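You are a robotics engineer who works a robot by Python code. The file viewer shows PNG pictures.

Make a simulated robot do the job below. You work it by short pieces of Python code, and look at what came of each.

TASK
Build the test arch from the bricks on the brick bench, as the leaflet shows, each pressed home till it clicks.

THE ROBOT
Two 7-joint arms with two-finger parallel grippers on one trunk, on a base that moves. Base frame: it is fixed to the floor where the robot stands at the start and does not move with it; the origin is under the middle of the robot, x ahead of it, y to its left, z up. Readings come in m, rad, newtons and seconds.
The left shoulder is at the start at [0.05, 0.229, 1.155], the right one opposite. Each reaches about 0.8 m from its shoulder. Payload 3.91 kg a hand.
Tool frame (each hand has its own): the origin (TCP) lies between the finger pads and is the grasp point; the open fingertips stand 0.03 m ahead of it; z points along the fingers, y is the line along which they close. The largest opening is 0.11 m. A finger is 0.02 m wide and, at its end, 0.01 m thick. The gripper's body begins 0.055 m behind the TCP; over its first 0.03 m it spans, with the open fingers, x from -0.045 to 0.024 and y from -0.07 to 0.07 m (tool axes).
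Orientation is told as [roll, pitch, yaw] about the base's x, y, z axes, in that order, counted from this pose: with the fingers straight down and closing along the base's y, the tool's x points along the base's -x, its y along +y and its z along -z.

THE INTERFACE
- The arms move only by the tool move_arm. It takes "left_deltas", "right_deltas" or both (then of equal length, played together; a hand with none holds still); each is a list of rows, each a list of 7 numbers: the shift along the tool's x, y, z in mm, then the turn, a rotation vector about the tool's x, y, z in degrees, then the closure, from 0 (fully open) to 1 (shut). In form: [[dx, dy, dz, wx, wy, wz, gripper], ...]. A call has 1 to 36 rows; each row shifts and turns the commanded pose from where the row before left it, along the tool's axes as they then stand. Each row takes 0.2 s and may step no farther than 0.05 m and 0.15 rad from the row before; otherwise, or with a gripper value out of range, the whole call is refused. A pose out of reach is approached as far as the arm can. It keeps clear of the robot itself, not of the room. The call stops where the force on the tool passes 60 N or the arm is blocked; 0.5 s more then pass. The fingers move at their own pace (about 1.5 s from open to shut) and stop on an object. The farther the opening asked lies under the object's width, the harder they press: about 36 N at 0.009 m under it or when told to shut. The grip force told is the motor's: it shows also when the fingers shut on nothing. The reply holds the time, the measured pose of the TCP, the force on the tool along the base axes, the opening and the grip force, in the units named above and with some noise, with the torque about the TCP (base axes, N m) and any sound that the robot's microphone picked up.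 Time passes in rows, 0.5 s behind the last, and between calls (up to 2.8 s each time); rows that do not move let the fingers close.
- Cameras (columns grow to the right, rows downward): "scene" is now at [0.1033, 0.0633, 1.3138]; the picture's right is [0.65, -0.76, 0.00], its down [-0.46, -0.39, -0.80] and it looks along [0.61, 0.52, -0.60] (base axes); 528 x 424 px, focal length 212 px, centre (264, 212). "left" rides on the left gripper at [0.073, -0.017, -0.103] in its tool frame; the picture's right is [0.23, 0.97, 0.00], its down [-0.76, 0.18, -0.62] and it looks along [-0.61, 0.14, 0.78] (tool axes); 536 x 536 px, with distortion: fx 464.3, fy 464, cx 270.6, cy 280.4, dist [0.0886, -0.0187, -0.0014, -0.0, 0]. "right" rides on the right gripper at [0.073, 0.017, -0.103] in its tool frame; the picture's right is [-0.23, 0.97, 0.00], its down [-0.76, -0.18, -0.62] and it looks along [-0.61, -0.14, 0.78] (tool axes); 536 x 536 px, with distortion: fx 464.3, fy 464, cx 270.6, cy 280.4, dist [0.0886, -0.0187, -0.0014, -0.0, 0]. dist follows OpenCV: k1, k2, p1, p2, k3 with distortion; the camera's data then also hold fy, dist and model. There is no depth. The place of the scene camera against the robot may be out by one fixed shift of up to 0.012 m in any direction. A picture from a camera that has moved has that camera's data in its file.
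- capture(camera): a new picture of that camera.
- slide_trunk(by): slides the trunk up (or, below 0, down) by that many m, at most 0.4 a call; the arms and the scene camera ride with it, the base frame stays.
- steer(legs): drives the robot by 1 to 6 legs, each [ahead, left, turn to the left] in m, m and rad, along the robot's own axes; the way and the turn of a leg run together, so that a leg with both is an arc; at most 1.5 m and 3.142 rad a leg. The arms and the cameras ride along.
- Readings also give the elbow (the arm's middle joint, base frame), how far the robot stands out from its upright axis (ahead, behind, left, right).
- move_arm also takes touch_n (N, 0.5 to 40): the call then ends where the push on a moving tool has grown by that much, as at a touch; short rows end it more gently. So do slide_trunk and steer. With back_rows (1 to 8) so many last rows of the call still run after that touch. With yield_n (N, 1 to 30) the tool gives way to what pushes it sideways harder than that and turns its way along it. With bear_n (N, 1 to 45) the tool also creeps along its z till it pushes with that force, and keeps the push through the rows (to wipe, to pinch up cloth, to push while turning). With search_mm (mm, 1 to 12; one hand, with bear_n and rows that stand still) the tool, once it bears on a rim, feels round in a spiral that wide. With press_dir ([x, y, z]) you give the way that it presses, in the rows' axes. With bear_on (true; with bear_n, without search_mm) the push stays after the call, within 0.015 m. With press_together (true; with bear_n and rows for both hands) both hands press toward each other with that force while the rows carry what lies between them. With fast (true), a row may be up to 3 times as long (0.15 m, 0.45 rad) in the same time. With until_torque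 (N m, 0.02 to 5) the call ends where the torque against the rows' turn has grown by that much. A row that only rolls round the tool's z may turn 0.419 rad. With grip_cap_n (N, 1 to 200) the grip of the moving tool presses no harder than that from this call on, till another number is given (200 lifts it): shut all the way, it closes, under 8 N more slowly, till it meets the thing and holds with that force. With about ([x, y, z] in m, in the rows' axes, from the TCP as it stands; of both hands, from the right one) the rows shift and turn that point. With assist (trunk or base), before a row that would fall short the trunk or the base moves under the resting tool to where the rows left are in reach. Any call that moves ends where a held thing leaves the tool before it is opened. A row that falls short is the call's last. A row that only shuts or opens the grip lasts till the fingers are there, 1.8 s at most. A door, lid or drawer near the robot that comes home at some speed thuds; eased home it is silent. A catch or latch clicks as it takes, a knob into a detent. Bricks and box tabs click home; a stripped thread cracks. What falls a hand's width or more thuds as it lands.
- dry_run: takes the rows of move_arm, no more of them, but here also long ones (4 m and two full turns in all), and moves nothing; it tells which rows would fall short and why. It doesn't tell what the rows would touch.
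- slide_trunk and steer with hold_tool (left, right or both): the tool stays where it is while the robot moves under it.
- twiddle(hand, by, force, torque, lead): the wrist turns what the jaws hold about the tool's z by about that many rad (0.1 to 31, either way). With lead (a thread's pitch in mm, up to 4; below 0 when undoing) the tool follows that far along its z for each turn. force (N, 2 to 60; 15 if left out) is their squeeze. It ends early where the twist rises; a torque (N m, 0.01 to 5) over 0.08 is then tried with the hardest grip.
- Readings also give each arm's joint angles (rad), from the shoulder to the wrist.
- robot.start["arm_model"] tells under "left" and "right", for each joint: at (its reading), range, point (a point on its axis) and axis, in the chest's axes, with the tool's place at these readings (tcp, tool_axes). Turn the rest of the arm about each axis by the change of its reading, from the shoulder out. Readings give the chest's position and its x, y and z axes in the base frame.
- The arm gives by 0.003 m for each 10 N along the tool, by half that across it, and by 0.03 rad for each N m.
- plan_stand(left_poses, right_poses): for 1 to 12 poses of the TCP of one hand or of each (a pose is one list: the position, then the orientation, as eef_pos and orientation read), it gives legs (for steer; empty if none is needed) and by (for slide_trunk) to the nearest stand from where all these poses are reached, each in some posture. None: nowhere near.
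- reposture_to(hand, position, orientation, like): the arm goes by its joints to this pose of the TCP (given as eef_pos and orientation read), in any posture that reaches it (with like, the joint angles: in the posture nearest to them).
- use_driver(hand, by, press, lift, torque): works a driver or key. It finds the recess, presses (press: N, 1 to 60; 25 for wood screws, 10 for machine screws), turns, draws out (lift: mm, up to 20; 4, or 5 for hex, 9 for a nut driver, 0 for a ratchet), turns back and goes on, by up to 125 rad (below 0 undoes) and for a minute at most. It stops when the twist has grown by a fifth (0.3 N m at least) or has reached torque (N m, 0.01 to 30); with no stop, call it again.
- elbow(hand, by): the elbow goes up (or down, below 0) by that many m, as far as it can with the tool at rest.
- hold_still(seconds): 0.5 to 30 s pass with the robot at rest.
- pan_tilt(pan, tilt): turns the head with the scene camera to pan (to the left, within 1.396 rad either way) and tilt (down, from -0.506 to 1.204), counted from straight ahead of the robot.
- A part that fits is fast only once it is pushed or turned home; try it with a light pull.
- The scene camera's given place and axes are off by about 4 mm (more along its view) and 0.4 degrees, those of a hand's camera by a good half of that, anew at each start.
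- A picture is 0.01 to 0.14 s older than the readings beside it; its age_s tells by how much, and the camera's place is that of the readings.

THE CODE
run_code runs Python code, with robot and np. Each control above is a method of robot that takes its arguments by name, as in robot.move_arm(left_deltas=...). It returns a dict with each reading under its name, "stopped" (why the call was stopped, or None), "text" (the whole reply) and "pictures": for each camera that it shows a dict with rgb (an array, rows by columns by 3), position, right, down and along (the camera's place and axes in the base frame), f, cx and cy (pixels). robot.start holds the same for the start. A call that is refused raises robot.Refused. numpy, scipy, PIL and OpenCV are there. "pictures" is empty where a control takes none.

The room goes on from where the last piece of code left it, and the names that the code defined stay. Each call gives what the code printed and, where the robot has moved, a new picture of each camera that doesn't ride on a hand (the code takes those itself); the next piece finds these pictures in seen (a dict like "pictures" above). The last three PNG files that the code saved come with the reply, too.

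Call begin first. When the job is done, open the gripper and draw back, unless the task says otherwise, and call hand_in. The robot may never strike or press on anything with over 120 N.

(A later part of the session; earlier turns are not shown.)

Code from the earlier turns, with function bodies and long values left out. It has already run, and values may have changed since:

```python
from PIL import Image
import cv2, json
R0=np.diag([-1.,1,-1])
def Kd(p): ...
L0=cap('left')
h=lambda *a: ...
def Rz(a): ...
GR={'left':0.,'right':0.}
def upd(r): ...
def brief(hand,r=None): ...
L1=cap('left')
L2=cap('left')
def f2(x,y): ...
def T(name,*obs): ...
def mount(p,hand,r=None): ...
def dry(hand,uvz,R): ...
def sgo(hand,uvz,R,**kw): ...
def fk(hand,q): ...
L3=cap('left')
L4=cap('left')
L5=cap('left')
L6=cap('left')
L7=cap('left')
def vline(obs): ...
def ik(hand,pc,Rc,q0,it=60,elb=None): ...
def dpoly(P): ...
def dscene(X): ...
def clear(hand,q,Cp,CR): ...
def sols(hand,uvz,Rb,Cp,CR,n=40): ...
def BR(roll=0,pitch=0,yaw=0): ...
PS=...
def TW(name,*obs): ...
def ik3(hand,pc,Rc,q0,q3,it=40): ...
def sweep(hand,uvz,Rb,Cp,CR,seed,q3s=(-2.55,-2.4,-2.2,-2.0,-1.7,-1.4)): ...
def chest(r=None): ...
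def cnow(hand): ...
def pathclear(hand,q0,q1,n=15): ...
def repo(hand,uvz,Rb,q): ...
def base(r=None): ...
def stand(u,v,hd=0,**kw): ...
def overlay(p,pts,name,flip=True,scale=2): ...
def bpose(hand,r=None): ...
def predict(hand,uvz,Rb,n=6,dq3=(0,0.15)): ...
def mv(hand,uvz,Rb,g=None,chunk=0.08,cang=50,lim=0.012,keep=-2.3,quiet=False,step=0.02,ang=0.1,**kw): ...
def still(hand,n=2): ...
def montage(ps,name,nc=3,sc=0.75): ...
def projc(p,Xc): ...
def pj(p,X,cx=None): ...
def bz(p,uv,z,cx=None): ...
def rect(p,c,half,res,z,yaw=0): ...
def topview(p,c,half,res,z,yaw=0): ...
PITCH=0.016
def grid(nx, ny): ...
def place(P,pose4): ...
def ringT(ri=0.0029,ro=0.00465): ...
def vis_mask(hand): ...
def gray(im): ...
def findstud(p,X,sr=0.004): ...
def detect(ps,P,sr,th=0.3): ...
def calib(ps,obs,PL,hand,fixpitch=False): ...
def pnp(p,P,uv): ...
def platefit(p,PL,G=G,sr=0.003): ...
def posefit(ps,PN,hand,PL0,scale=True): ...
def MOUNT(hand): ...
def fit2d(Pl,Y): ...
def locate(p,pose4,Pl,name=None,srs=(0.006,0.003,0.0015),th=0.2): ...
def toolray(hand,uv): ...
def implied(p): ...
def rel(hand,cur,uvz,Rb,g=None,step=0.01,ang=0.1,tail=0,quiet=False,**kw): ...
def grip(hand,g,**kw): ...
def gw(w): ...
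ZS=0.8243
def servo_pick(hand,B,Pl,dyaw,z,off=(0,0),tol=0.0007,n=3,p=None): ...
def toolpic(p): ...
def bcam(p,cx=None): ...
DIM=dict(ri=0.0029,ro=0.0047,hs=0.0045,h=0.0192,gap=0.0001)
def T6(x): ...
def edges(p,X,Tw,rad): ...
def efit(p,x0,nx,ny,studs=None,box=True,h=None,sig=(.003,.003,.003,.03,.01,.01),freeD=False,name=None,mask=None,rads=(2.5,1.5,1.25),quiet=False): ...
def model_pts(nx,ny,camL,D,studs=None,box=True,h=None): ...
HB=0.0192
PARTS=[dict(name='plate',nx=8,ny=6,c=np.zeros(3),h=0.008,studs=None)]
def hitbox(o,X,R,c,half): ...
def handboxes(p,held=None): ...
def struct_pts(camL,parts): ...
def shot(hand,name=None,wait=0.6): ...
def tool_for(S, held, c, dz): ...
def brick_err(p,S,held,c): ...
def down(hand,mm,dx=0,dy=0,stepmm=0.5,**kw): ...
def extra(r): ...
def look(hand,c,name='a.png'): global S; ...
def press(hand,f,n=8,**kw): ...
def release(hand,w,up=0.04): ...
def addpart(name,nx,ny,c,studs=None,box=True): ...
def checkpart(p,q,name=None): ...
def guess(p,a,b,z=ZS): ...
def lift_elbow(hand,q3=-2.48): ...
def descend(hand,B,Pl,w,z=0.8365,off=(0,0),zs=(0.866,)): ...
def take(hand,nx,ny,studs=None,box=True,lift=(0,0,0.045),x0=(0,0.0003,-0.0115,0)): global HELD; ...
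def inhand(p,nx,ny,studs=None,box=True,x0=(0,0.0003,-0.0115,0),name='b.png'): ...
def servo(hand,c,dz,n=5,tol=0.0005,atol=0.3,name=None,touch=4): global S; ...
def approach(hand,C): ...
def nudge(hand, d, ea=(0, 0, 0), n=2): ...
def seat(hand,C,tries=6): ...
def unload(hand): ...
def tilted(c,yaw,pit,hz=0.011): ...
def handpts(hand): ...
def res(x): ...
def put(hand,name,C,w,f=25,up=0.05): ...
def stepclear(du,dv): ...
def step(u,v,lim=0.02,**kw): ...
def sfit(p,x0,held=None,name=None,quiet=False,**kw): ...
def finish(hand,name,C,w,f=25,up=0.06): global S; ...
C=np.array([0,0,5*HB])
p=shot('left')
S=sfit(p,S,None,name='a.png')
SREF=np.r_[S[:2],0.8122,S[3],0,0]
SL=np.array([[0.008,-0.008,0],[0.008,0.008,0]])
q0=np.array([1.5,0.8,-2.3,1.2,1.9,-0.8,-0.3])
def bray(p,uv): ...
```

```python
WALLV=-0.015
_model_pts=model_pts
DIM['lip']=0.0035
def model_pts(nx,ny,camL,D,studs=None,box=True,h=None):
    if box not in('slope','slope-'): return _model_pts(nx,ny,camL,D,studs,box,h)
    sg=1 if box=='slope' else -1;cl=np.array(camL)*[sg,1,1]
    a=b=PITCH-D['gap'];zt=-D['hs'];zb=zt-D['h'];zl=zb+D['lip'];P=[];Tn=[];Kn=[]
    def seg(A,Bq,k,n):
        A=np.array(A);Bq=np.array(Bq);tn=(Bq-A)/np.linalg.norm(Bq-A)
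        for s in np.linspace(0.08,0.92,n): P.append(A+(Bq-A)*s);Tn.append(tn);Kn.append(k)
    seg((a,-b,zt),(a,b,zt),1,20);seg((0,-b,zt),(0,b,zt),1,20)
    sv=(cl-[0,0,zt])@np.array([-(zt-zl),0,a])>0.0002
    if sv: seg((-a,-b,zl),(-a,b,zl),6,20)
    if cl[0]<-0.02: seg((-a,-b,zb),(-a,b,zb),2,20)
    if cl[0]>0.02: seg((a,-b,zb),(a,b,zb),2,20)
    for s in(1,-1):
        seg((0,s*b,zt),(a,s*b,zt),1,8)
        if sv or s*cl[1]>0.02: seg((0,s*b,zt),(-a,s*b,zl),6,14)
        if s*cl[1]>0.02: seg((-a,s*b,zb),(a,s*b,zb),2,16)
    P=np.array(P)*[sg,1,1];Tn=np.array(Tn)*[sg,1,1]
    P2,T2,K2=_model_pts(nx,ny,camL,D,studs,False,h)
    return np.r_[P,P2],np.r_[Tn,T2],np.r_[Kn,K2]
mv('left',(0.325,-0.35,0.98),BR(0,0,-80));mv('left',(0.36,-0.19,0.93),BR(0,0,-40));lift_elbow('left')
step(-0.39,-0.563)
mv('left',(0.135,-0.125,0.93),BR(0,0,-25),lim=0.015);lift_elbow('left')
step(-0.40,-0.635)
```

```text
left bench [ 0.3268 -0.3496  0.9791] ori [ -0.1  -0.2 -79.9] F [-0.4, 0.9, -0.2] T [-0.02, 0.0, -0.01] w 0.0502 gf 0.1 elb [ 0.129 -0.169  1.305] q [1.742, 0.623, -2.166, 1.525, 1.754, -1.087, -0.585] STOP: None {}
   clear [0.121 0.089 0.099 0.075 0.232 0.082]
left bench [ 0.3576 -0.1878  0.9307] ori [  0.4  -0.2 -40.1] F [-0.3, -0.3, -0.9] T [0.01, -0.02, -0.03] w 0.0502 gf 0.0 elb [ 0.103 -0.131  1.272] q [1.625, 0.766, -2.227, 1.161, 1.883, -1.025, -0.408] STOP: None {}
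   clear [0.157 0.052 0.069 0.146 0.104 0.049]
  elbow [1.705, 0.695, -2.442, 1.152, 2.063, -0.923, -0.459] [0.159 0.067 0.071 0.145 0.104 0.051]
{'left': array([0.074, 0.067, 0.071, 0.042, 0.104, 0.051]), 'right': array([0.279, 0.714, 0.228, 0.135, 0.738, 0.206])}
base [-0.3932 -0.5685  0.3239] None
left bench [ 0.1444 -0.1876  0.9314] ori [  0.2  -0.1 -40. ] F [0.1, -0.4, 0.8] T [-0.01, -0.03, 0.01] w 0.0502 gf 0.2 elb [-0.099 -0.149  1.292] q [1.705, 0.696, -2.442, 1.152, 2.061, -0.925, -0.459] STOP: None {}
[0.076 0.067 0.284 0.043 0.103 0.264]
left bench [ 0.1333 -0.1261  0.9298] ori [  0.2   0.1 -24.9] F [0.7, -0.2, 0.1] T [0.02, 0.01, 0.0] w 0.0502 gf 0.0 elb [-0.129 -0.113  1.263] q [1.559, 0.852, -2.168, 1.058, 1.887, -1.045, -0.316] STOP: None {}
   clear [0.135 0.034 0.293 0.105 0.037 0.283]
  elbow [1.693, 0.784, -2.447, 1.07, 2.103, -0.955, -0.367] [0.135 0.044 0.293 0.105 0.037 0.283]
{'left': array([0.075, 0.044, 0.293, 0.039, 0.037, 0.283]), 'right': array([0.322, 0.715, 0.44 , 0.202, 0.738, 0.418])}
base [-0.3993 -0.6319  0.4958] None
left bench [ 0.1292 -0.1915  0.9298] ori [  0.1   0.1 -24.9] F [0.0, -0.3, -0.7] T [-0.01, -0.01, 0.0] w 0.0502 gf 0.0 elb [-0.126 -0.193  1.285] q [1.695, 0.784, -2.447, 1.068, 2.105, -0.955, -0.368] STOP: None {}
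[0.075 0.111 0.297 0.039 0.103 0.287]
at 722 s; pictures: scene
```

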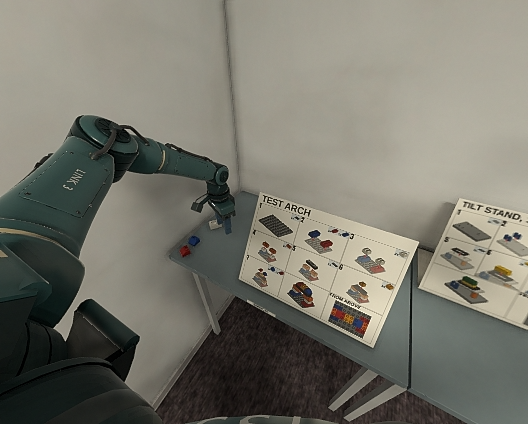

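```python
mv('left',(0.01,-0.125,0.895),BR(0,0,-25),g=0);lift_elbow('left')
p=shot('left','a.png')
BRS=locate(p,[0.030,-0.0706,ZS,np.radians(-25)],SL);x=efit(p,BRS,2,2,SL,'slope',sig=(.003,.003,.001,.05,.0001,.0001),name='b.png',rads=(3,2,1.25))
```

```text
left bench [ 0.0082 -0.1226  0.8989] ori [  0.2  -0.1 -25.1] F [-0.4, 0.1, 0.1] T [0.02, 0.02, -0.03] w 0.1099 gf 0.1 elb [-0.229 -0.117  1.273] q [1.726, 1.213, -2.41, 1.415, 1.763, -0.897, -0.33] STOP: None {}
   clear [0.18  0.036 0.42  0.131 0.034 0.409]
  elbow [1.73, 1.197, -2.436, 1.407, 1.784, -0.878, -0.335] [0.18  0.037 0.418 0.13  0.034 0.408]
located [ 28.7 -68.9 824.3] yaw -26.16 n 2 scale 1.0098 err mm 0.07 ncc [0.62 0.62]
efit [ 28.55 -68.95 824.75] [-26.35   0.     0.  ] n 168 / 204 rms 0.38 {}
at 728 s; pictures: scene, a.png, b.png
```

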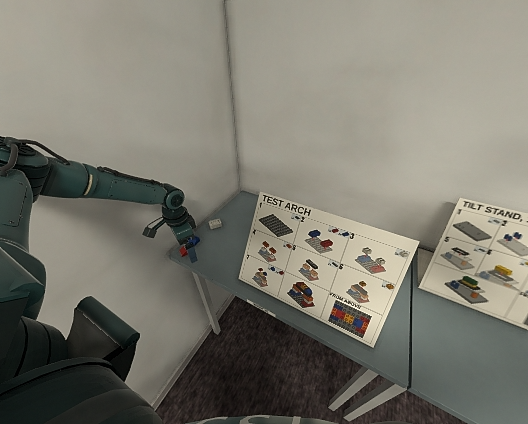

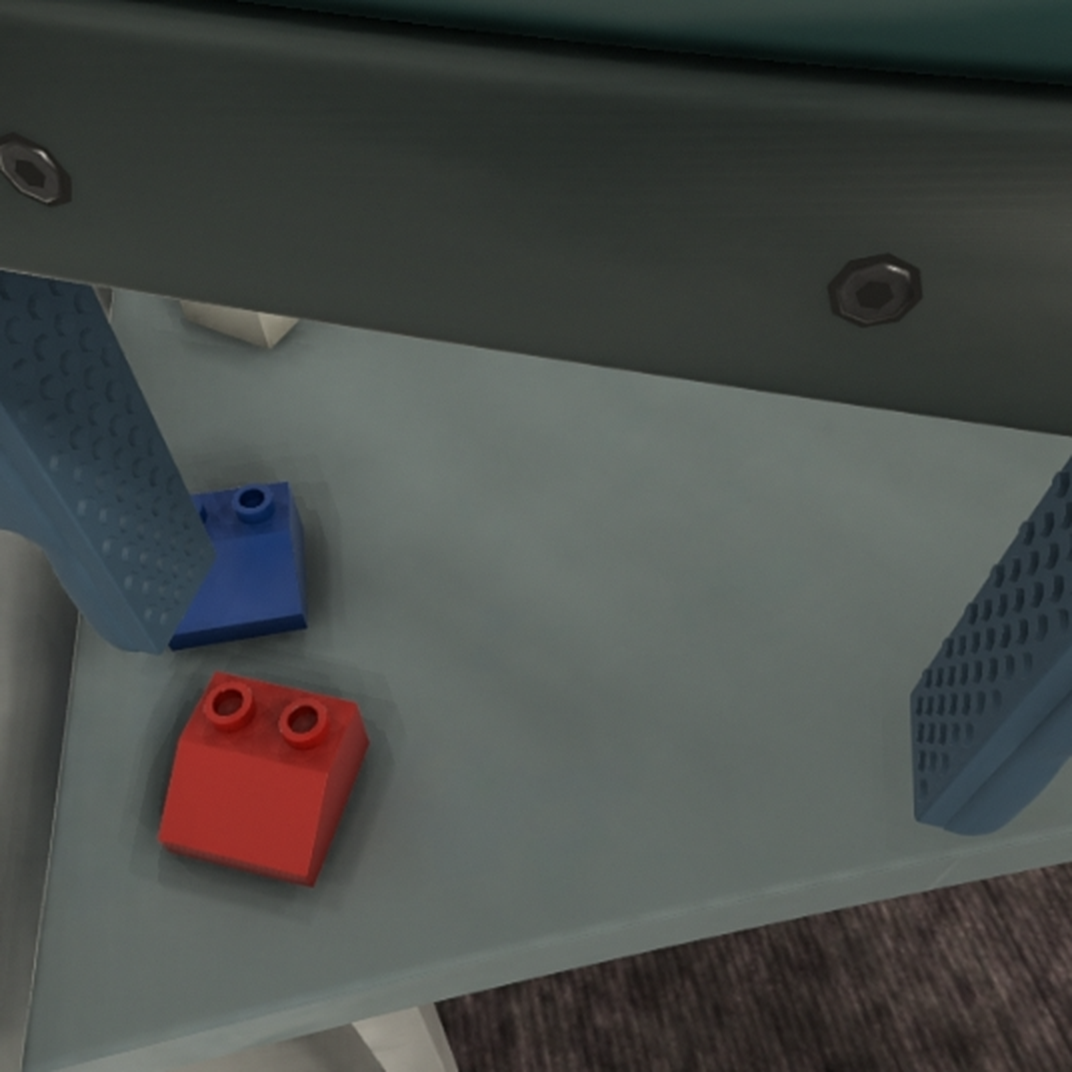

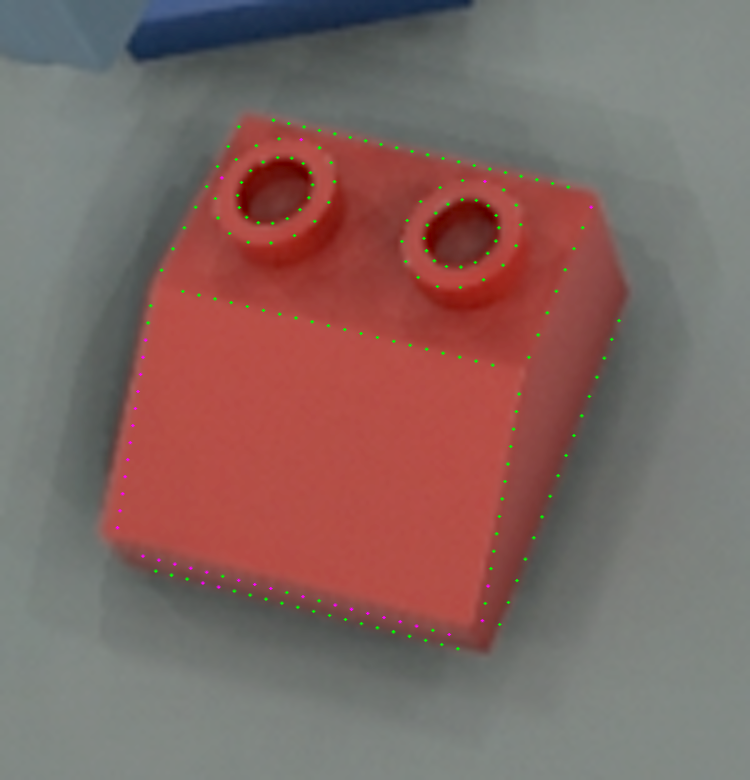

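```python
for lip in(0.005,0.006,0.0065,0.007,0.008):
    DIM['lip']=lip;print(lip,end=' ');efit(p,x,2,2,SL,'slope',sig=(.003,.003,.001,.05,.0001,.0001),rads=(1.5,1.25))
print('front edge',bz(p,f2(500,950),0.8),bz(p,f2(950,855),0.8),'left edge',bz(p,f2(25,1060),0.8),bz(p,f2(80,630),0.8))
```

```text
0.005 efit [ 28.9  -68.87 824.16] [-26.28   0.     0.  ] n 188 / 204 rms 0.4 {}
0.006 efit [ 28.6  -68.96 824.71] [-26.22   0.     0.  ] n 196 / 204 rms 0.36 {}
0.0065 efit [ 28.45 -69.01 824.98] [-26.22   0.     0.  ] n 199 / 204 rms 0.34 {}
0.007 efit [ 28.3  -69.06 825.2 ] [-26.18   0.     0.  ] n 199 / 204 rms 0.33 {}
0.008 efit [ 28.23 -69.11 825.25] [-25.96   0.    -0.  ] n 200 / 204 rms 0.43 {}
front edge [-0.0114 -0.1107  0.8   ] [-0.0121 -0.2037  0.8   ] left edge [-0.0097 -0.0248  0.8   ] [ 0.081  -0.0249  0.8   ]
at 728 s; pictures: none, as the robot has not moved
```

```python
DIM['lip']=0.0066
def slope_at(p,B,name=None):
    b=locate(p,B,SL,srs=(0.004,0.002));x=efit(p,b,2,2,SL,'slope',sig=(.003,.003,.0008,.05,.0001,.0001),rads=(2,1.25),name=name,quiet=True)
    return np.r_[x[:2],ZS,x[3]],x[2]
def hook(B,z,offy=-0.035,see=True):
    p=shot('left');dz=0
    if see:
        B,zz=slope_at(p,B);dz=0.5*(zz-0.8248)
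    cur=implied(p);tg=np.r_[(B[:3]+Rz(B[3])@[0,offy,0])[:2],z+dz];Rb=BR(0,0,np.degrees(B[3]))
    c,ok=predict('left',tg,Rb);print('move',np.round((tg-cur[0])*1000,1),'pred',np.round(c.ravel(),3));assert c.min()>0.006
    r=rel('left',cur,tg,Rb,step=0.003,touch_n=3)
    if r['stopped']: raise RuntimeError('touch')
    return B
B=hook(BRS,0.875,-0.040);B=hook(B,0.861)
p=shot('left','a.png');B,zz=slope_at(p,B,'b.png');t,Rt=implied(p);print('brick in hand frame',(B[:3]-t)@(Rt@R0)*1000)
```

```text
located [ 28.7 -68.9 824.3] yaw -26.06 n 2 scale 1.0066 err mm 0.05 ncc [0.63 0.63]
move [  2.5  16.6 -21.8] pred [0.181 0.03  0.416 0.132 0.016 0.405]
left bench [ 0.0123 -0.1068  0.8751] ori [ -0.3  -0.2 -26. ] F [1.4, 0.2, -0.2] T [-0.01, 0.0, -0.03] w 0.1099 gf 0.0 elb [-0.229 -0.117  1.249] q [1.553, 1.208, -2.244, 1.306, 1.784, -0.906, -0.435] STOP: None {}
located [ 27.7 -69.3 824.3] yaw -26.22 n 2 scale 1.0083 err mm 0.06 ncc [0.61 0.6 ]
move [  1.3   4.1 -13.3] pred [0.187 0.026 0.415 0.141 0.012 0.404]
left bench [ 0.012  -0.1013  0.8611] ori [ -0.4  -0.1 -26.7] F [-0.9, 0.0, -0.2] T [-0.03, 0.01, -0.02] w 0.1099 gf 0.0 elb [-0.227 -0.119  1.231] q [1.417, 1.199, -2.107, 1.246, 1.766, -0.913, -0.473] STOP: None {}
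located [ 27.  -69.7 824.3] yaw -26.31 n 2 scale 0.9986 err mm 0.01 ncc [0.6  0.59]
brick in hand frame [  0.3442  34.6621 -35.5633]
at 733 s; pictures: scene, a.png, b.png
```

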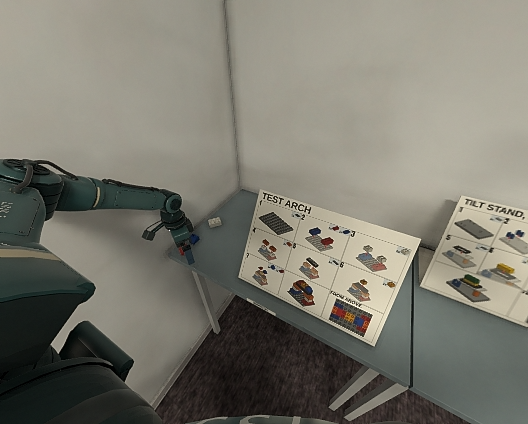

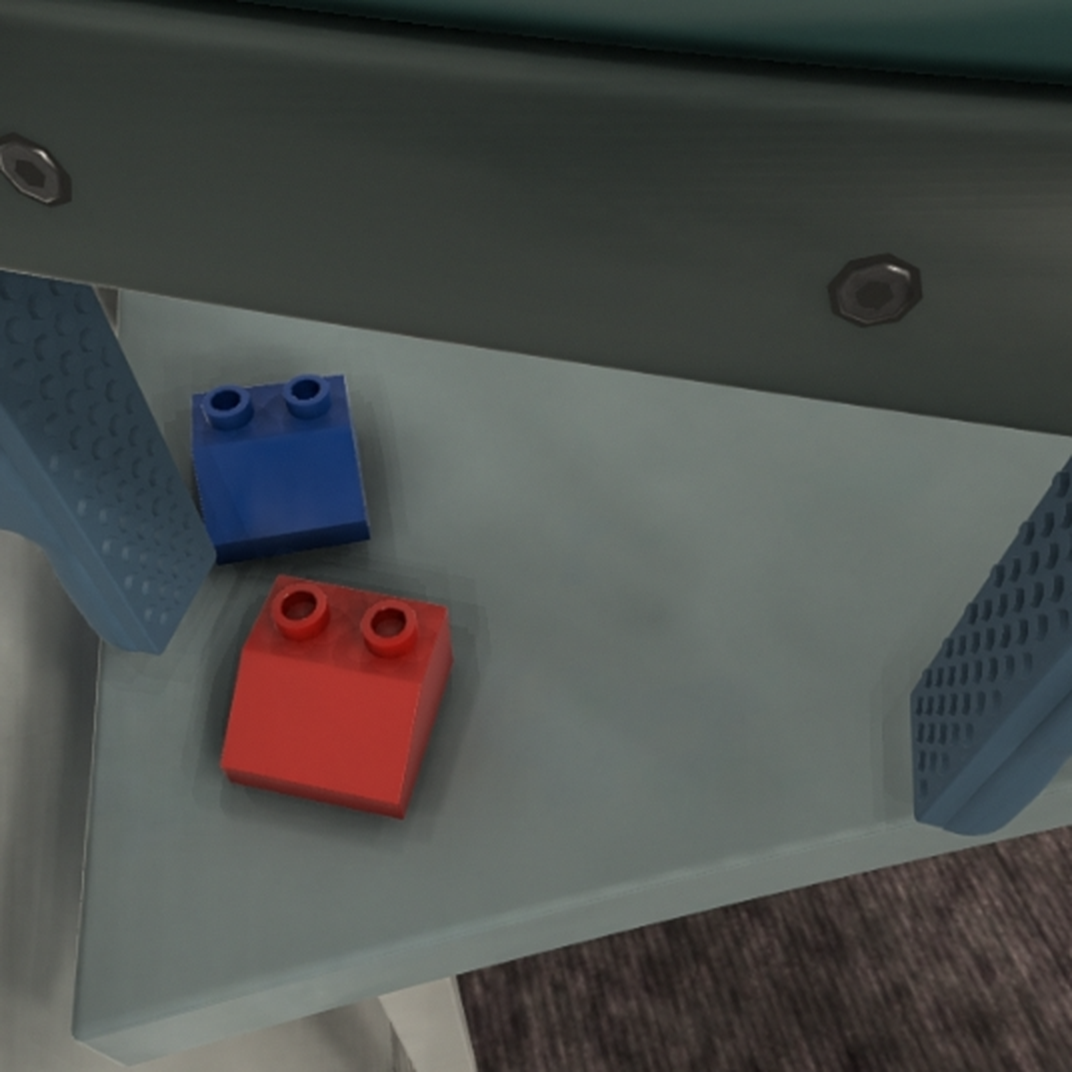

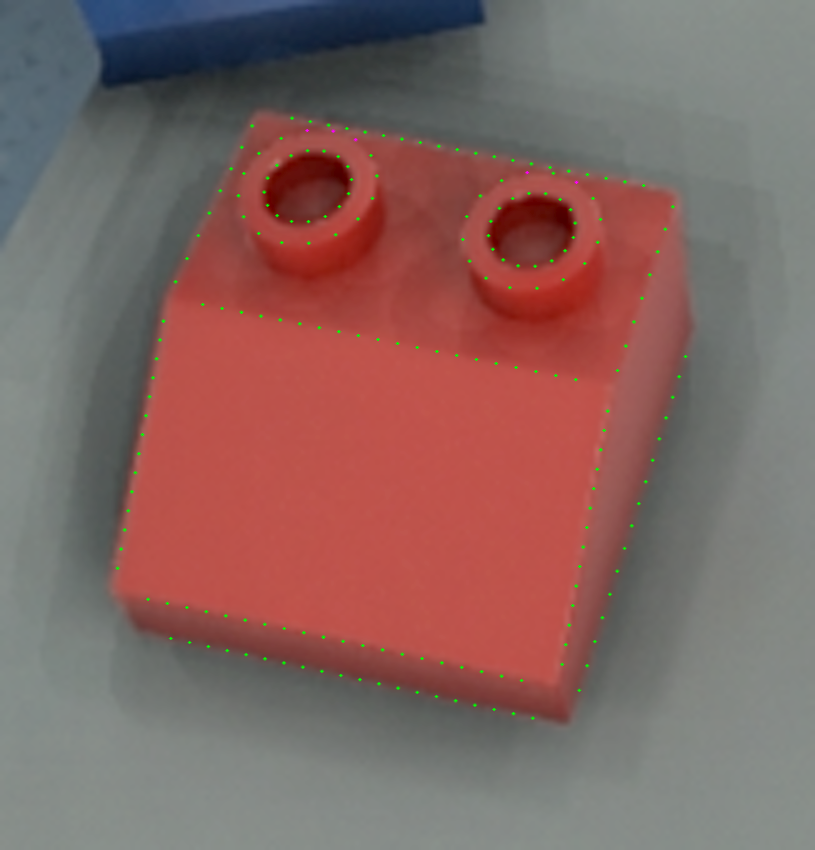

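```python
BBS,_=slope_at(p,[0.085,-0.063,ZS,np.radians(-2.5)]);print(BBS)
B=hook(B,0.834)
def closeto(hand,w):
    g0=GR[hand];g1=gw(w);n=max(1,int(abs(g1-g0)/0.04))
    rows=[[0,0,0,0,0,0,float(g)] for g in np.linspace(g0,g1,n+1)[1:]];GR[hand]=g1
    r=upd(robot.move_arm(**{hand+'_deltas':rows}));brief(hand);extra(r)
closeto('left',0.075);p1=shot('left');closeto('left',0.042);p=shot('left','a.png')
```

```text
located [ 82.9 -63.6 824.3] yaw -1.42 n 2 scale 0.9983 err mm 0.01 ncc [0.43 0.48]
[ 0.0841 -0.0634  0.8243 -0.0252]
located [ 27.2 -69.7 824.3] yaw -26.31 n 2 scale 0.9983 err mm 0.01 ncc [0.6  0.59]
move [  0.3  -0.8 -26.4] pred [0.18  0.025 0.415 0.136 0.012 0.403]
left bench [ 0.0157 -0.102   0.8337] ori [ -0.1   0.4 -26.5] F [0.5, -0.3, 0.5] T [-0.03, 0.03, -0.01] w 0.1099 gf 0.1 elb [-0.214 -0.125  1.22 ] q [1.335, 1.14, -2.098, 1.175, 1.796, -0.859, -0.487] STOP: None {}
left bench [ 0.0158 -0.102   0.8338] ori [ -0.1   0.3 -26.1] F [-0.2, 0.2, 0.0] T [0.0, -0.02, -0.02] w 0.075 gf 0.1 elb [-0.214 -0.125  1.22 ] q [1.335, 1.138, -2.096, 1.173, 1.796, -0.859, -0.48] STOP: None {}
left bench [ 0.0158 -0.102   0.8338] ori [ -0.1   0.3 -26. ] F [-0.7, 0.4, 0.7] T [0.02, -0.01, -0.02] w 0.0424 gf 0.0 elb [-0.214 -0.125  1.22 ] q [1.335, 1.14, -2.096, 1.173, 1.796, -0.859, -0.48] STOP: None {}
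at 740 s; pictures: scene, a.png
```

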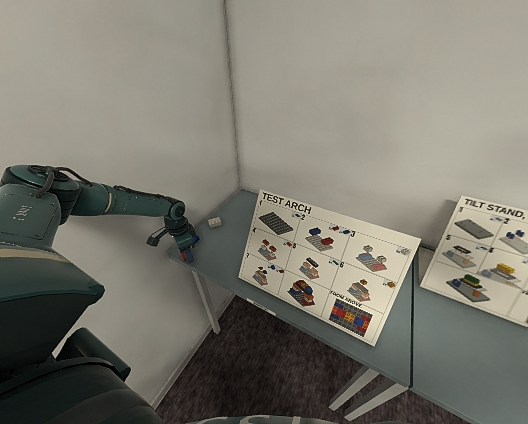

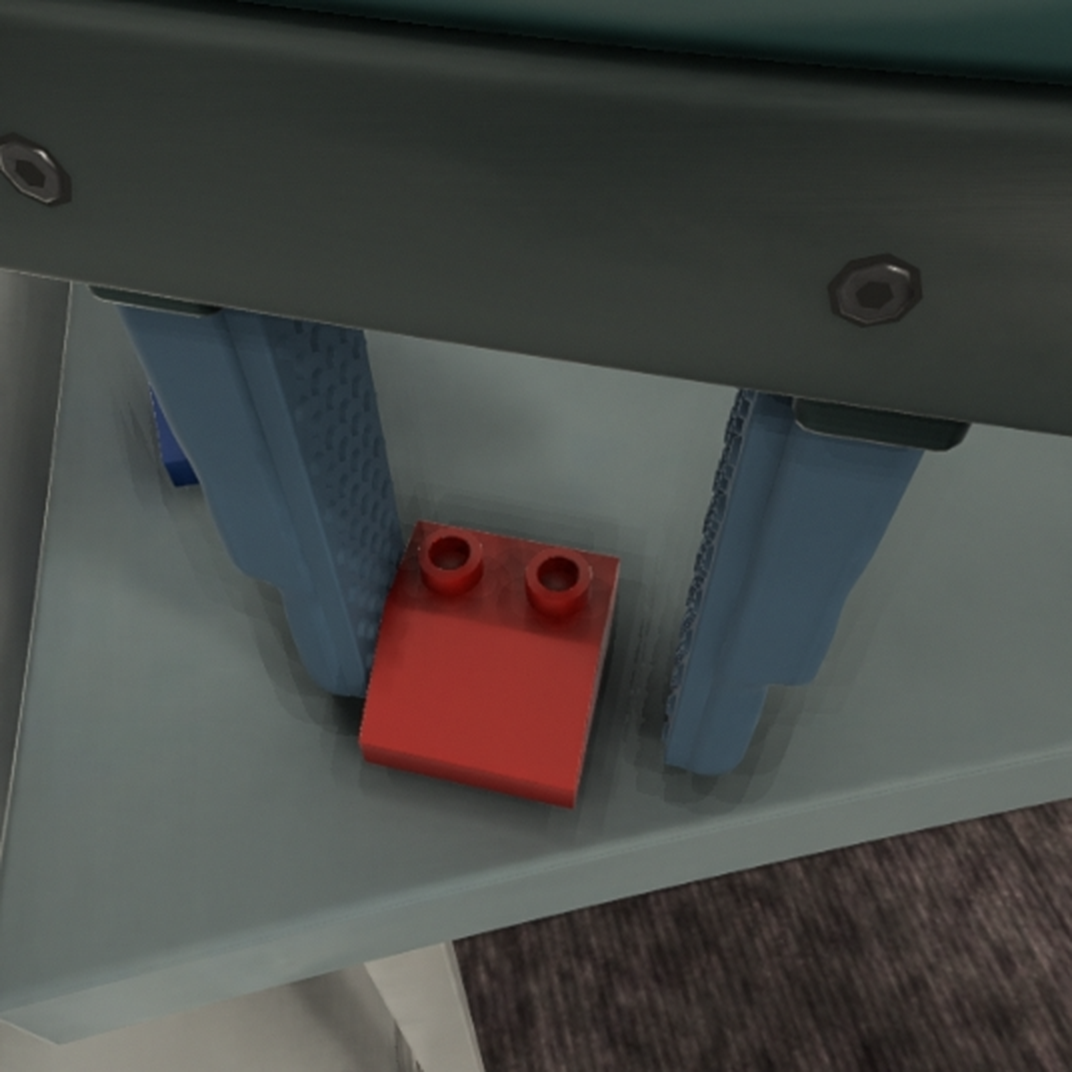

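```python
closeto('left',0.028);r=grip('left',1.0)
cur=bpose('left');r=rel('left',cur,cur[0]+[0.004,-0.02,0.05],cur[1],step=0.005);extra(r)
def inhand_slope(p,x0):
    tp=toolpic(p);h_=locate(tp,x0,SL,srs=(0.005,0.002));h_[3]=0
    sg=(.003,.003,.001,.004,.0001,.0001)
    a=efit(tp,h_,2,2,SL,False,sig=sg);b=efit(tp,a,2,2,SL,'slope',sig=sg,name='b.png');efit(tp,b,2,2,SL,'slope',sig=(.003,.003,.001,.004,.02,.02))
    return b
p=shot('left');HELD=dict(nx=2,ny=2,x=inhand_slope(p,[-0.003,0.0003,-0.0085,0]),dyaw=0,studs=SL,box='slope')
```

```text
left bench [ 0.0158 -0.102   0.8338] ori [ -0.1   0.3 -26. ] F [0.2, -0.2, 0.8] T [-0.03, -0.03, -0.02] w 0.0314 gf 11.6 elb [-0.214 -0.125  1.22 ] q [1.335, 1.14, -2.096, 1.175, 1.794, -0.859, -0.48] STOP: None {}
left bench [ 0.0158 -0.102   0.8338] ori [  0.    0.3 -26. ] F [0.4, -0.2, -0.7] T [0.03, 0.0, -0.02] w 0.0307 gf 35.3 elb [-0.214 -0.125  1.22 ] q [1.335, 1.14, -2.098, 1.175, 1.794, -0.859, -0.48] STOP: None {}
left bench [ 0.0172 -0.1231  0.8841] ori [  0.    0.3 -26. ] F [-0.6, 1.0, 0.2] T [0.03, 0.01, 0.0] w 0.0307 gf 35.4 elb [-0.233 -0.118  1.242] q [1.471, 1.225, -2.077, 1.358, 1.672, -0.984, -0.347] STOP: None {}
located [-2.3  0.2 -8.5] yaw 0.07 n 2 scale 0.9817 err mm 0.15 ncc [0.32 0.37]
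efit [-1.69  0.29 -9.3 ] [ 0. -0. -0.] n 61 / 64 rms 0.38 {}
efit [-1.46  0.36 -9.48] [-0.13  0.   -0.  ] n 173 / 188 rms 0.38 {}
efit [-1.57  0.31 -9.39] [-0.12  0.08 -0.35] n 176 / 188 rms 0.4 {}
at 745 s; pictures: scene, b.png
```

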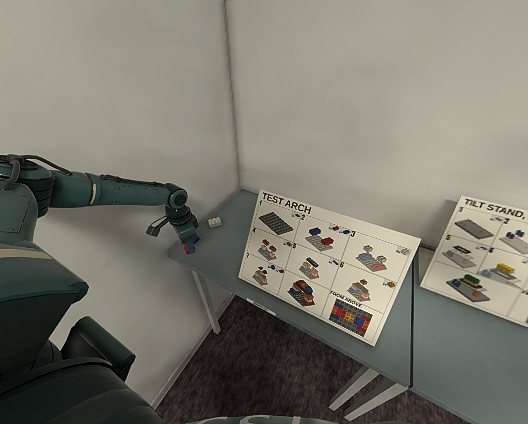

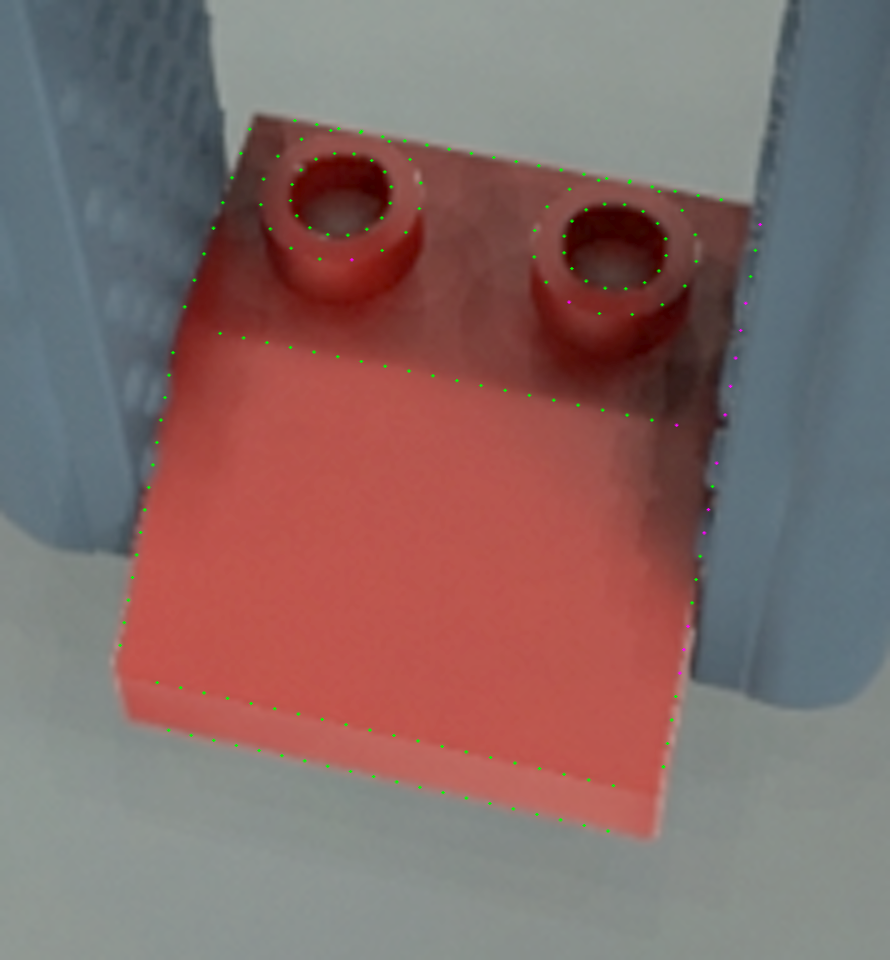

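```python
def walk_in():
    mv('left',(0.135,-0.195,0.93),BR(0,0,-30));lift_elbow('left')
    step(-0.31,-0.565);step(-0.188,-0.563,touch_n=10)
walk_in()
C=np.array([-0.032,0,5*HB]);S=SREF.copy();t,Rb=tool_for(S,HELD,C+[-0.003,0,0],0.035)
mv('left',(0.335,-0.25,0.96),BR(0,0,-60));mv('left',(0.325,-0.36,0.975),BR(0,0,-90));mv('left',t+[0,0,0.012],Rb);lift_elbow('left');mv('left',t,Rb)
p,e,ea=look('left',C)
```

```text
left bench [ 0.1363 -0.1912  0.928 ] ori [ -0.2   0.1 -29.8] F [0.6, -0.4, -1.0] T [0.01, -0.02, 0.0] w 0.0307 gf 36.1 elb [-0.129 -0.187  1.257] q [1.529, 0.824, -2.131, 0.993, 1.899, -1.07, -0.433] STOP: None {}
   clear [0.073 0.105 0.29  0.039 0.103 0.276]
  elbow [1.632, 0.752, -2.412, 0.986, 2.129, -0.963, -0.49] [0.073 0.116 0.291 0.039 0.104 0.277]
{'left': array([0.073, 0.049, 0.202, 0.039, 0.036, 0.188]), 'right': array([0.293, 0.714, 0.357, 0.152, 0.737, 0.335])}
base [-0.3109 -0.5651  0.4385] None
left bench [ 0.2261 -0.1241  0.9265] ori [ -0.2   0.1 -29.8] F [-0.1, 0.1, 0.2] T [-0.03, -0.02, 0.02] w 0.0307 gf 34.9 elb [-0.028 -0.134  1.282] q [1.634, 0.752, -2.41, 0.986, 2.128, -0.965, -0.49] STOP: None {}
[0.142 0.048 0.2   0.121 0.036 0.186]
{'left': array([0.142, 0.046, 0.077, 0.121, 0.034, 0.063]), 'right': array([0.278, 0.711, 0.233, 0.133, 0.735, 0.21 ])}
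base [-0.187  -0.5657  0.2666] None
left bench [ 0.3471 -0.1216  0.9271] ori [ -0.1  -0.1 -29.7] F [-0.9, 0.2, 0.0] T [0.02, 0.01, -0.03] w 0.0307 gf 35.1 elb [ 0.095 -0.131  1.281] q [1.632, 0.752, -2.41, 0.986, 2.128, -0.965, -0.49] STOP: None {}
[0.188 0.045 0.08  0.184 0.033 0.066]
left bench [ 0.3359 -0.2518  0.9596] ori [  0.    0.2 -59.7] F [0.3, 0.2, 0.4] T [0.01, 0.02, -0.01] w 0.0307 gf 35.0 elb [ 0.1   -0.135  1.294] q [1.702, 0.733, -2.217, 1.363, 1.806, -1.054, -0.517] STOP: None {}
   clear [0.128 0.056 0.092 0.095 0.149 0.069]
left bench [ 0.3276 -0.361   0.9765] ori [  0.1   0.1 -89.9] F [0.0, -0.1, -1.1] T [-0.01, -0.01, 0.01] w 0.0307 gf 35.4 elb [ 0.127 -0.186  1.315] q [1.759, 0.538, -2.234, 1.466, 1.822, -1.035, -0.771] STOP: None {}
   clear [0.117 0.106 0.101 0.077 0.238 0.09 ]
left bench [ 0.3159 -0.4409  0.9612] ori [ -0.2  -0.1 -97.5] F [-0.1, -0.2, -0.2] T [-0.02, -0.03, 0.01] w 0.0307 gf 35.1 elb [ 0.156 -0.248  1.313] q [1.737, 0.328, -2.26, 1.433, 1.862, -0.979, -0.747] STOP: None {}
   clear [0.101 0.167 0.11  0.062 0.318 0.097]
  elbow [1.836, 0.236, -2.445, 1.435, 2.059, -0.852, -0.815] [0.101 0.192 0.11  0.062 0.317 0.098]
left bench [ 0.3138 -0.4427  0.9523] ori [ -0.2  -0.1 -97.5] F [0.4, -0.4, 0.0] T [0.0, -0.02, -0.01] w 0.0307 gf 35.1 elb [ 0.157 -0.276  1.338] q [1.822, 0.234, -2.442, 1.435, 2.04, -0.845, -0.801] STOP: None {}
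   clear [0.095 0.193 0.113 0.059 0.319 0.1  ]
  brick err [-2.27 -1.18 34.08] [-0.26 -0.16 -0.24] fit [894.   976.     0.38] S [ 310.7 -474.3  811.8] -97.35 F [-0.6, 0.6, 0.0]
at 770 s; pictures: scene, a.png
```

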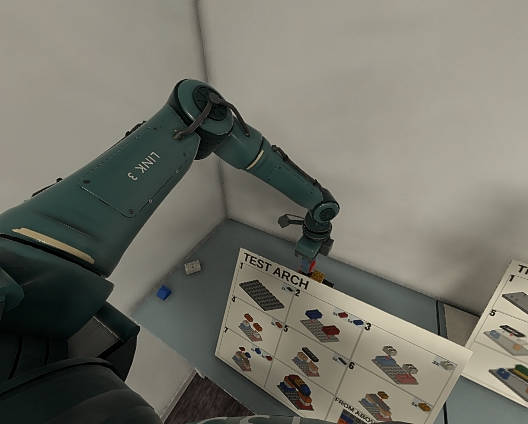

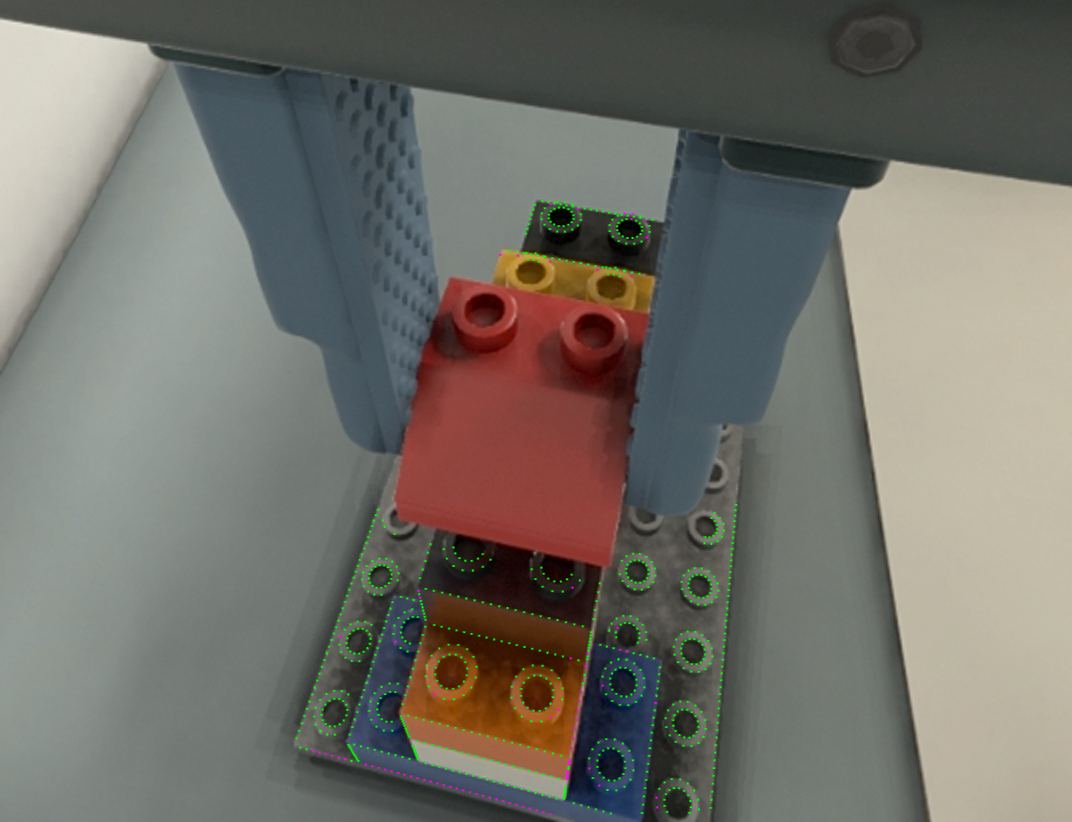

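```python
HEARD=[]
_extra=extra
def extra(r):
    if r.get('heard'): HEARD.append(r['heard'])
    _extra(r)
def put_beside(hand,C,side):
    HEARD.clear()
    servo(hand,C+[side*0.0025,0,0],0.023,n=1);servo(hand,C+[side*0.002,0,0],0.014,n=1);servo(hand,C+[side*0.001,0,0],0.0075,n=2,tol=0.0008)
    ok=seat(hand,C);print('seated',ok,HEARD);return ok
ok=put_beside('left',C,-1)
```

```text
brick err [ 0.35 -1.1  34.03] [-0.31 -0.16 -0.27] fit [911.  983.    0.4] S [ 310.8 -474.4  811.8] -97.32 cl 0.058
  brick err [-1.73 -0.02 23.87] [0.11 0.13 0.26] fit [ 911.   1001.      0.38] S [ 310.8 -475.8  812.9] -97.45 cl 0.061
  brick err [-2.13 -0.02 23.92] [0.11 0.15 0.26] fit [ 917.   1000.      0.38] S [ 310.9 -475.8  812.8] -97.46 cl 0.061
  brick err [ 1.39  0.66 14.71] [ 0.36 -0.29  0.16] fit [892.   967.     0.39] S [ 310.5 -475.7  812.6] -97.37 cl 0.063
  brick err [ 0.45  0.66 14.77] [ 0.36 -0.28  0.14] fit [883.   965.     0.39] S [ 310.5 -475.7  812.6] -97.36 cl 0.063
  brick err [ 1.12 -0.34  6.93] [ 0.07  0.13 -0.38] fit [ 924.   1002.      0.39] S [ 311.3 -475.4  812.3] -97.33 cl 0.066
  brick err [-0.2   0.3   7.31] [-0.25 -0.02 -0.15] fit [924.   986.     0.39] S [ 311.2 -475.4  813.2] -97.35 cl 0.067
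  brick err [-1.18  0.34  7.32] [-0.23 -0.02 -0.14] fit [920.  986.    0.4] S [ 311.1 -475.3  813.2] -97.35 F [0.3, -0.6, -0.2]
  brick err [-0.34  0.89  4.8 ] [-0.24  0.   -0.15] fit [895.  972.    0.4] S [ 311.2 -475.7  811.2] -97.26 F [-0.3, 0.3, 0.2]
  brick err [-0.5  -0.11  5.13] [-0.09 -0.04  0.42] fit [887.   974.     0.39] S [ 310.6 -474.8  812.6] -97.36 F [-0.3, -0.3, 0.4]
  brick err [ 0.19 -0.89  5.19] [-0.09 -0.   -0.09] fit [899.   996.     0.38] S [ 310.6 -473.9  811.5] -97.36 F [0.4, -0.1, 0.1]
  brick err [-0.45 -0.02  5.13] [-0.13  0.   -0.11] fit [905.  977.    0.4] S [ 310.9 -474.9  812.4] -97.33 F [-0.5, 0.2, 0.8]
  brick err [0.08 0.16 3.04] [-0.16 -0.04  0.05] fit [869.   947.     0.39] S [ 310.8 -474.5  812.4] -97.6 F [-0.7, 0.2, 1.0]
seated True []
at 786 s; pictures: scene, a.png
```

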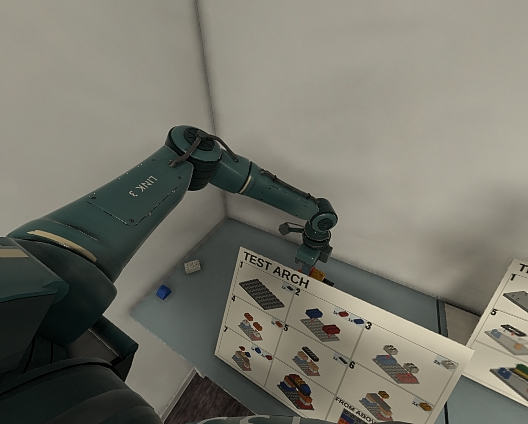

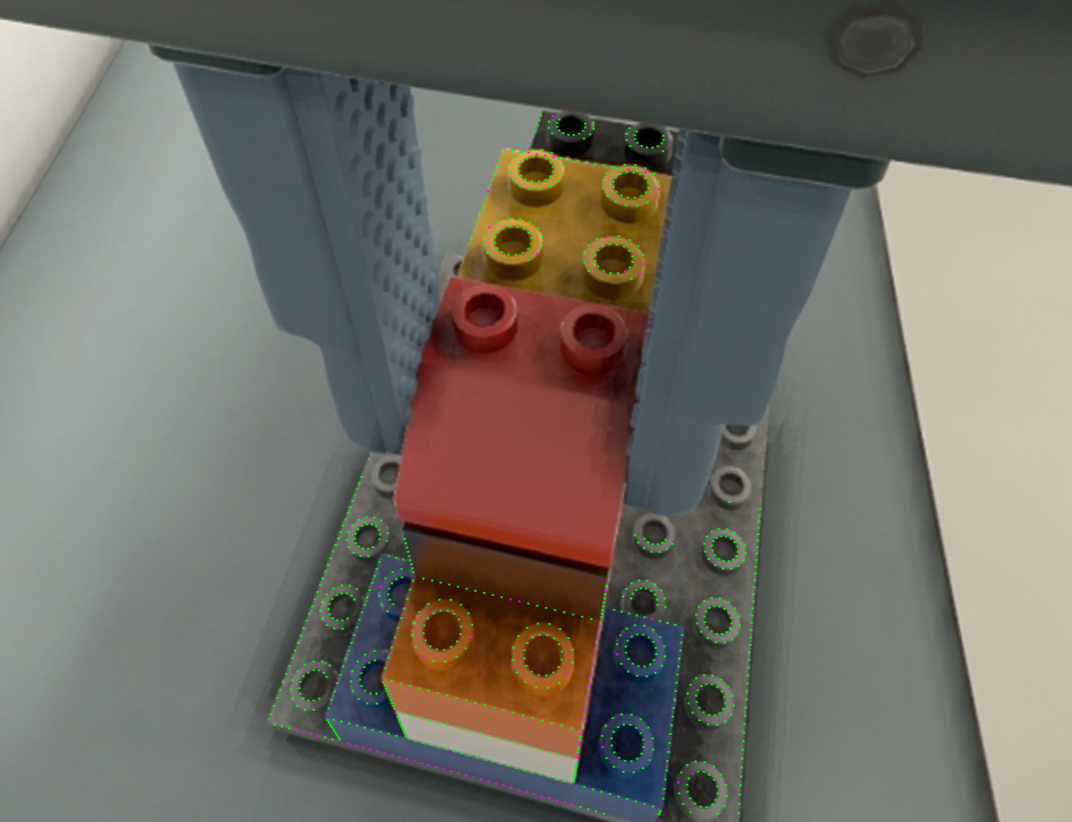

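```python
finish('left','redslope',C,0.05,f=22,up=0.05)
```

```text
left bench [ 0.3155 -0.4443  0.9187] ori [  0.    0.1 -97.4] F [-5.2, 1.0, 20.7] T [0.05, 0.2, -0.06] w 0.0307 gf 35.2 elb [ 0.16  -0.245  1.267] q [1.588, 0.335, -2.159, 1.363, 1.724, -1.009, -0.726] STOP: None {'heard': 'click'}
   >> heard: click
  brick err [ 0.12  0.21 -0.36] [0.05 0.14 0.13] fit [842.  917.    0.4] S [ 311.6 -474.7  811.9] -97.52 F [-5.7, 2.4, 22.2]
  Fz 22.6
  Fz 7.7
  Fz 3.4
left bench [ 0.3162 -0.4453  0.9178] ori [  0.1   0.2 -97.3] F [0.4, 0.4, 1.0] T [-0.03, 0.03, 0.0] w 0.05 gf 0.1 elb [ 0.159 -0.246  1.263] q [1.588, 0.339, -2.155, 1.37, 1.716, -1.011, -0.716] STOP: None {}
left bench [ 0.3157 -0.4455  0.9656] ori [  0.1   0.1 -97.3] F [0.8, 0.4, 0.3] T [0.03, -0.01, 0.01] w 0.05 gf 0.0 elb [ 0.152 -0.234  1.291] q [1.676, 0.382, -2.11, 1.449, 1.742, -1.091, -0.703] STOP: None {}
sfit [ 312.53 -475.07  811.95] [-97.43   0.04  -0.03] [1427.   1559.      0.36]
redslope offset mm [-0.04 -0.   -0.26] deg [ 0.12 -0.04  0.09]
at 796 s; pictures: scene, a.png
```

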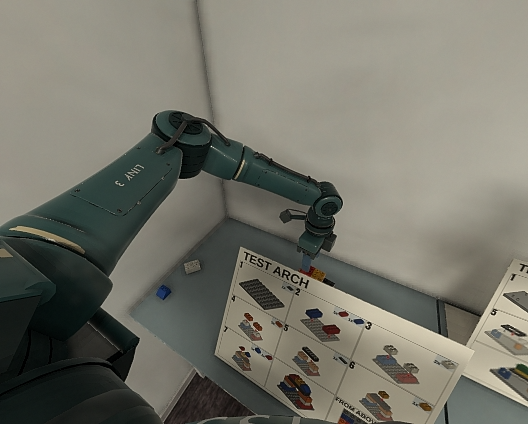

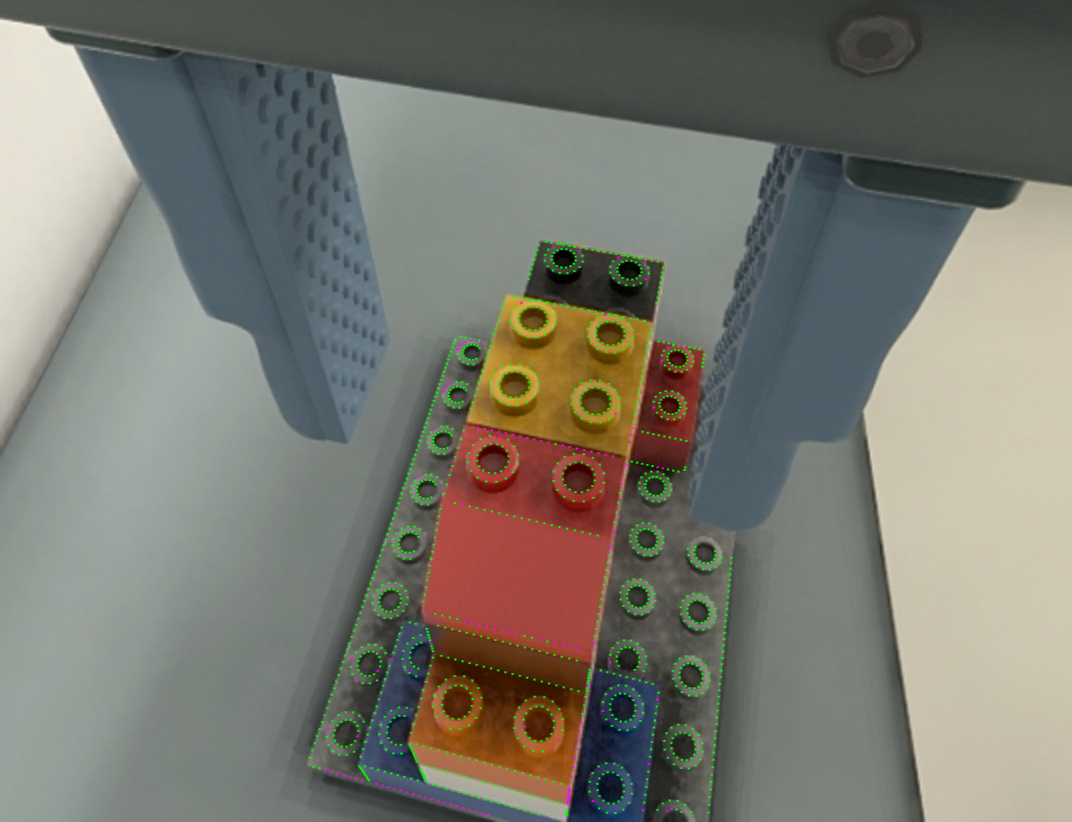

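```python
SREF=np.r_[S[:2],0.8122,S[3],0,0]
mv('left',(0.325,-0.35,0.98),BR(0,0,-80));mv('left',(0.36,-0.19,0.93),BR(0,0,-40));lift_elbow('left')
step(-0.39,-0.563)
mv('left',(0.135,-0.125,0.93),BR(0,0,-25),lim=0.015);lift_elbow('left')
step(-0.385,-0.63)
mv('left',(0.08,-0.12,0.893),BR(0,0,-1.5),g=0);lift_elbow('left')
p=shot('left','a.png');B,zz=slope_at(p,BBS,'b.png');print(B,zz)
```

```text
left bench [ 0.3242 -0.3503  0.9801] ori [  0.2  -0.2 -79.9] F [0.0, 0.6, -0.2] T [-0.02, 0.01, 0.02] w 0.05 gf 0.1 elb [ 0.127 -0.182  1.323] q [1.778, 0.553, -2.264, 1.484, 1.834, -1.016, -0.607] STOP: None {}
   clear [0.116 0.102 0.104 0.07  0.234 0.087]
left bench [ 0.3611 -0.1863  0.9296] ori [ -0.3   0.  -40.2] F [-0.3, 0.3, -0.2] T [0.01, 0.01, -0.01] w 0.05 gf 0.0 elb [ 0.105 -0.139  1.265] q [1.567, 0.721, -2.175, 1.059, 1.901, -1.051, -0.456] STOP: None {}
   clear [0.156 0.061 0.065 0.15  0.102 0.046]
  elbow [1.672, 0.641, -2.449, 1.056, 2.135, -0.937, -0.518] [0.158 0.078 0.066 0.15  0.102 0.046]
{'left': array([0.078, 0.075, 0.066, 0.047, 0.1  , 0.046]), 'right': array([0.278, 0.71 , 0.235, 0.132, 0.732, 0.213])}
base [-0.3914 -0.5579  0.2666] None
left bench [ 0.1627 -0.1841  0.9303] ori [ -0.2   0.  -40.2] F [0.1, -0.3, 0.5] T [0.01, 0.0, 0.01] w 0.05 gf 0.0 elb [-0.085 -0.154  1.29 ] q [1.672, 0.641, -2.447, 1.056, 2.135, -0.937, -0.518] STOP: None {}
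[0.078 0.075 0.264 0.046 0.1   0.245]
left bench [ 0.1326 -0.1248  0.9288] ori [ -0.2  -0.2 -25. ] F [0.9, 1.1, 0.4] T [-0.03, 0.0, -0.02] w 0.05 gf 0.0 elb [-0.125 -0.108  1.275] q [1.614, 0.848, -2.262, 1.11, 1.934, -1.004, -0.298] STOP: None {}
   clear [0.137 0.027 0.294 0.106 0.036 0.284]
  elbow [1.658, 0.805, -2.398, 1.1, 2.046, -0.942, -0.333] [0.135 0.037 0.295 0.105 0.037 0.284]
{'left': array([0.066, 0.037, 0.288, 0.033, 0.037, 0.277]), 'right': array([0.318, 0.71 , 0.427, 0.196, 0.733, 0.405])}
base [-0.3792 -0.6316  0.3812] None
left bench [ 0.1412 -0.1985  0.9291] ori [ -0.1  -0.2 -25.1] F [0.0, -0.9, 0.7] T [0.02, 0.01, 0.02] w 0.05 gf 0.1 elb [-0.11  -0.187  1.287] q [1.66, 0.805, -2.396, 1.1, 2.044, -0.942, -0.333] STOP: None {}
[0.067 0.108 0.286 0.033 0.109 0.275]
left bench [ 0.0804 -0.1173  0.8923] ori [ 0.   0.  -1.5] F [0.4, 0.9, -0.1] T [-0.01, 0.01, 0.0] w 0.1099 gf 0.0 elb [-0.158 -0.148  1.263] q [1.557, 1.019, -2.318, 1.115, 1.958, -0.899, -0.07] STOP: None {}
   clear [0.152 0.042 0.348 0.125 0.031 0.358]
  elbow [1.606, 0.986, -2.429, 1.112, 2.042, -0.857, -0.094] [0.152 0.042 0.347 0.124 0.031 0.357]
located [ 84.7 -62.2 824.3] yaw -1.35 n 2 scale 1.0091 err mm 0.07 ncc [0.64 0.64]
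[ 0.0842 -0.0627  0.8243 -0.0246] 0.8257632100930704
at 817 s; pictures: scene, a.png, b.png
```

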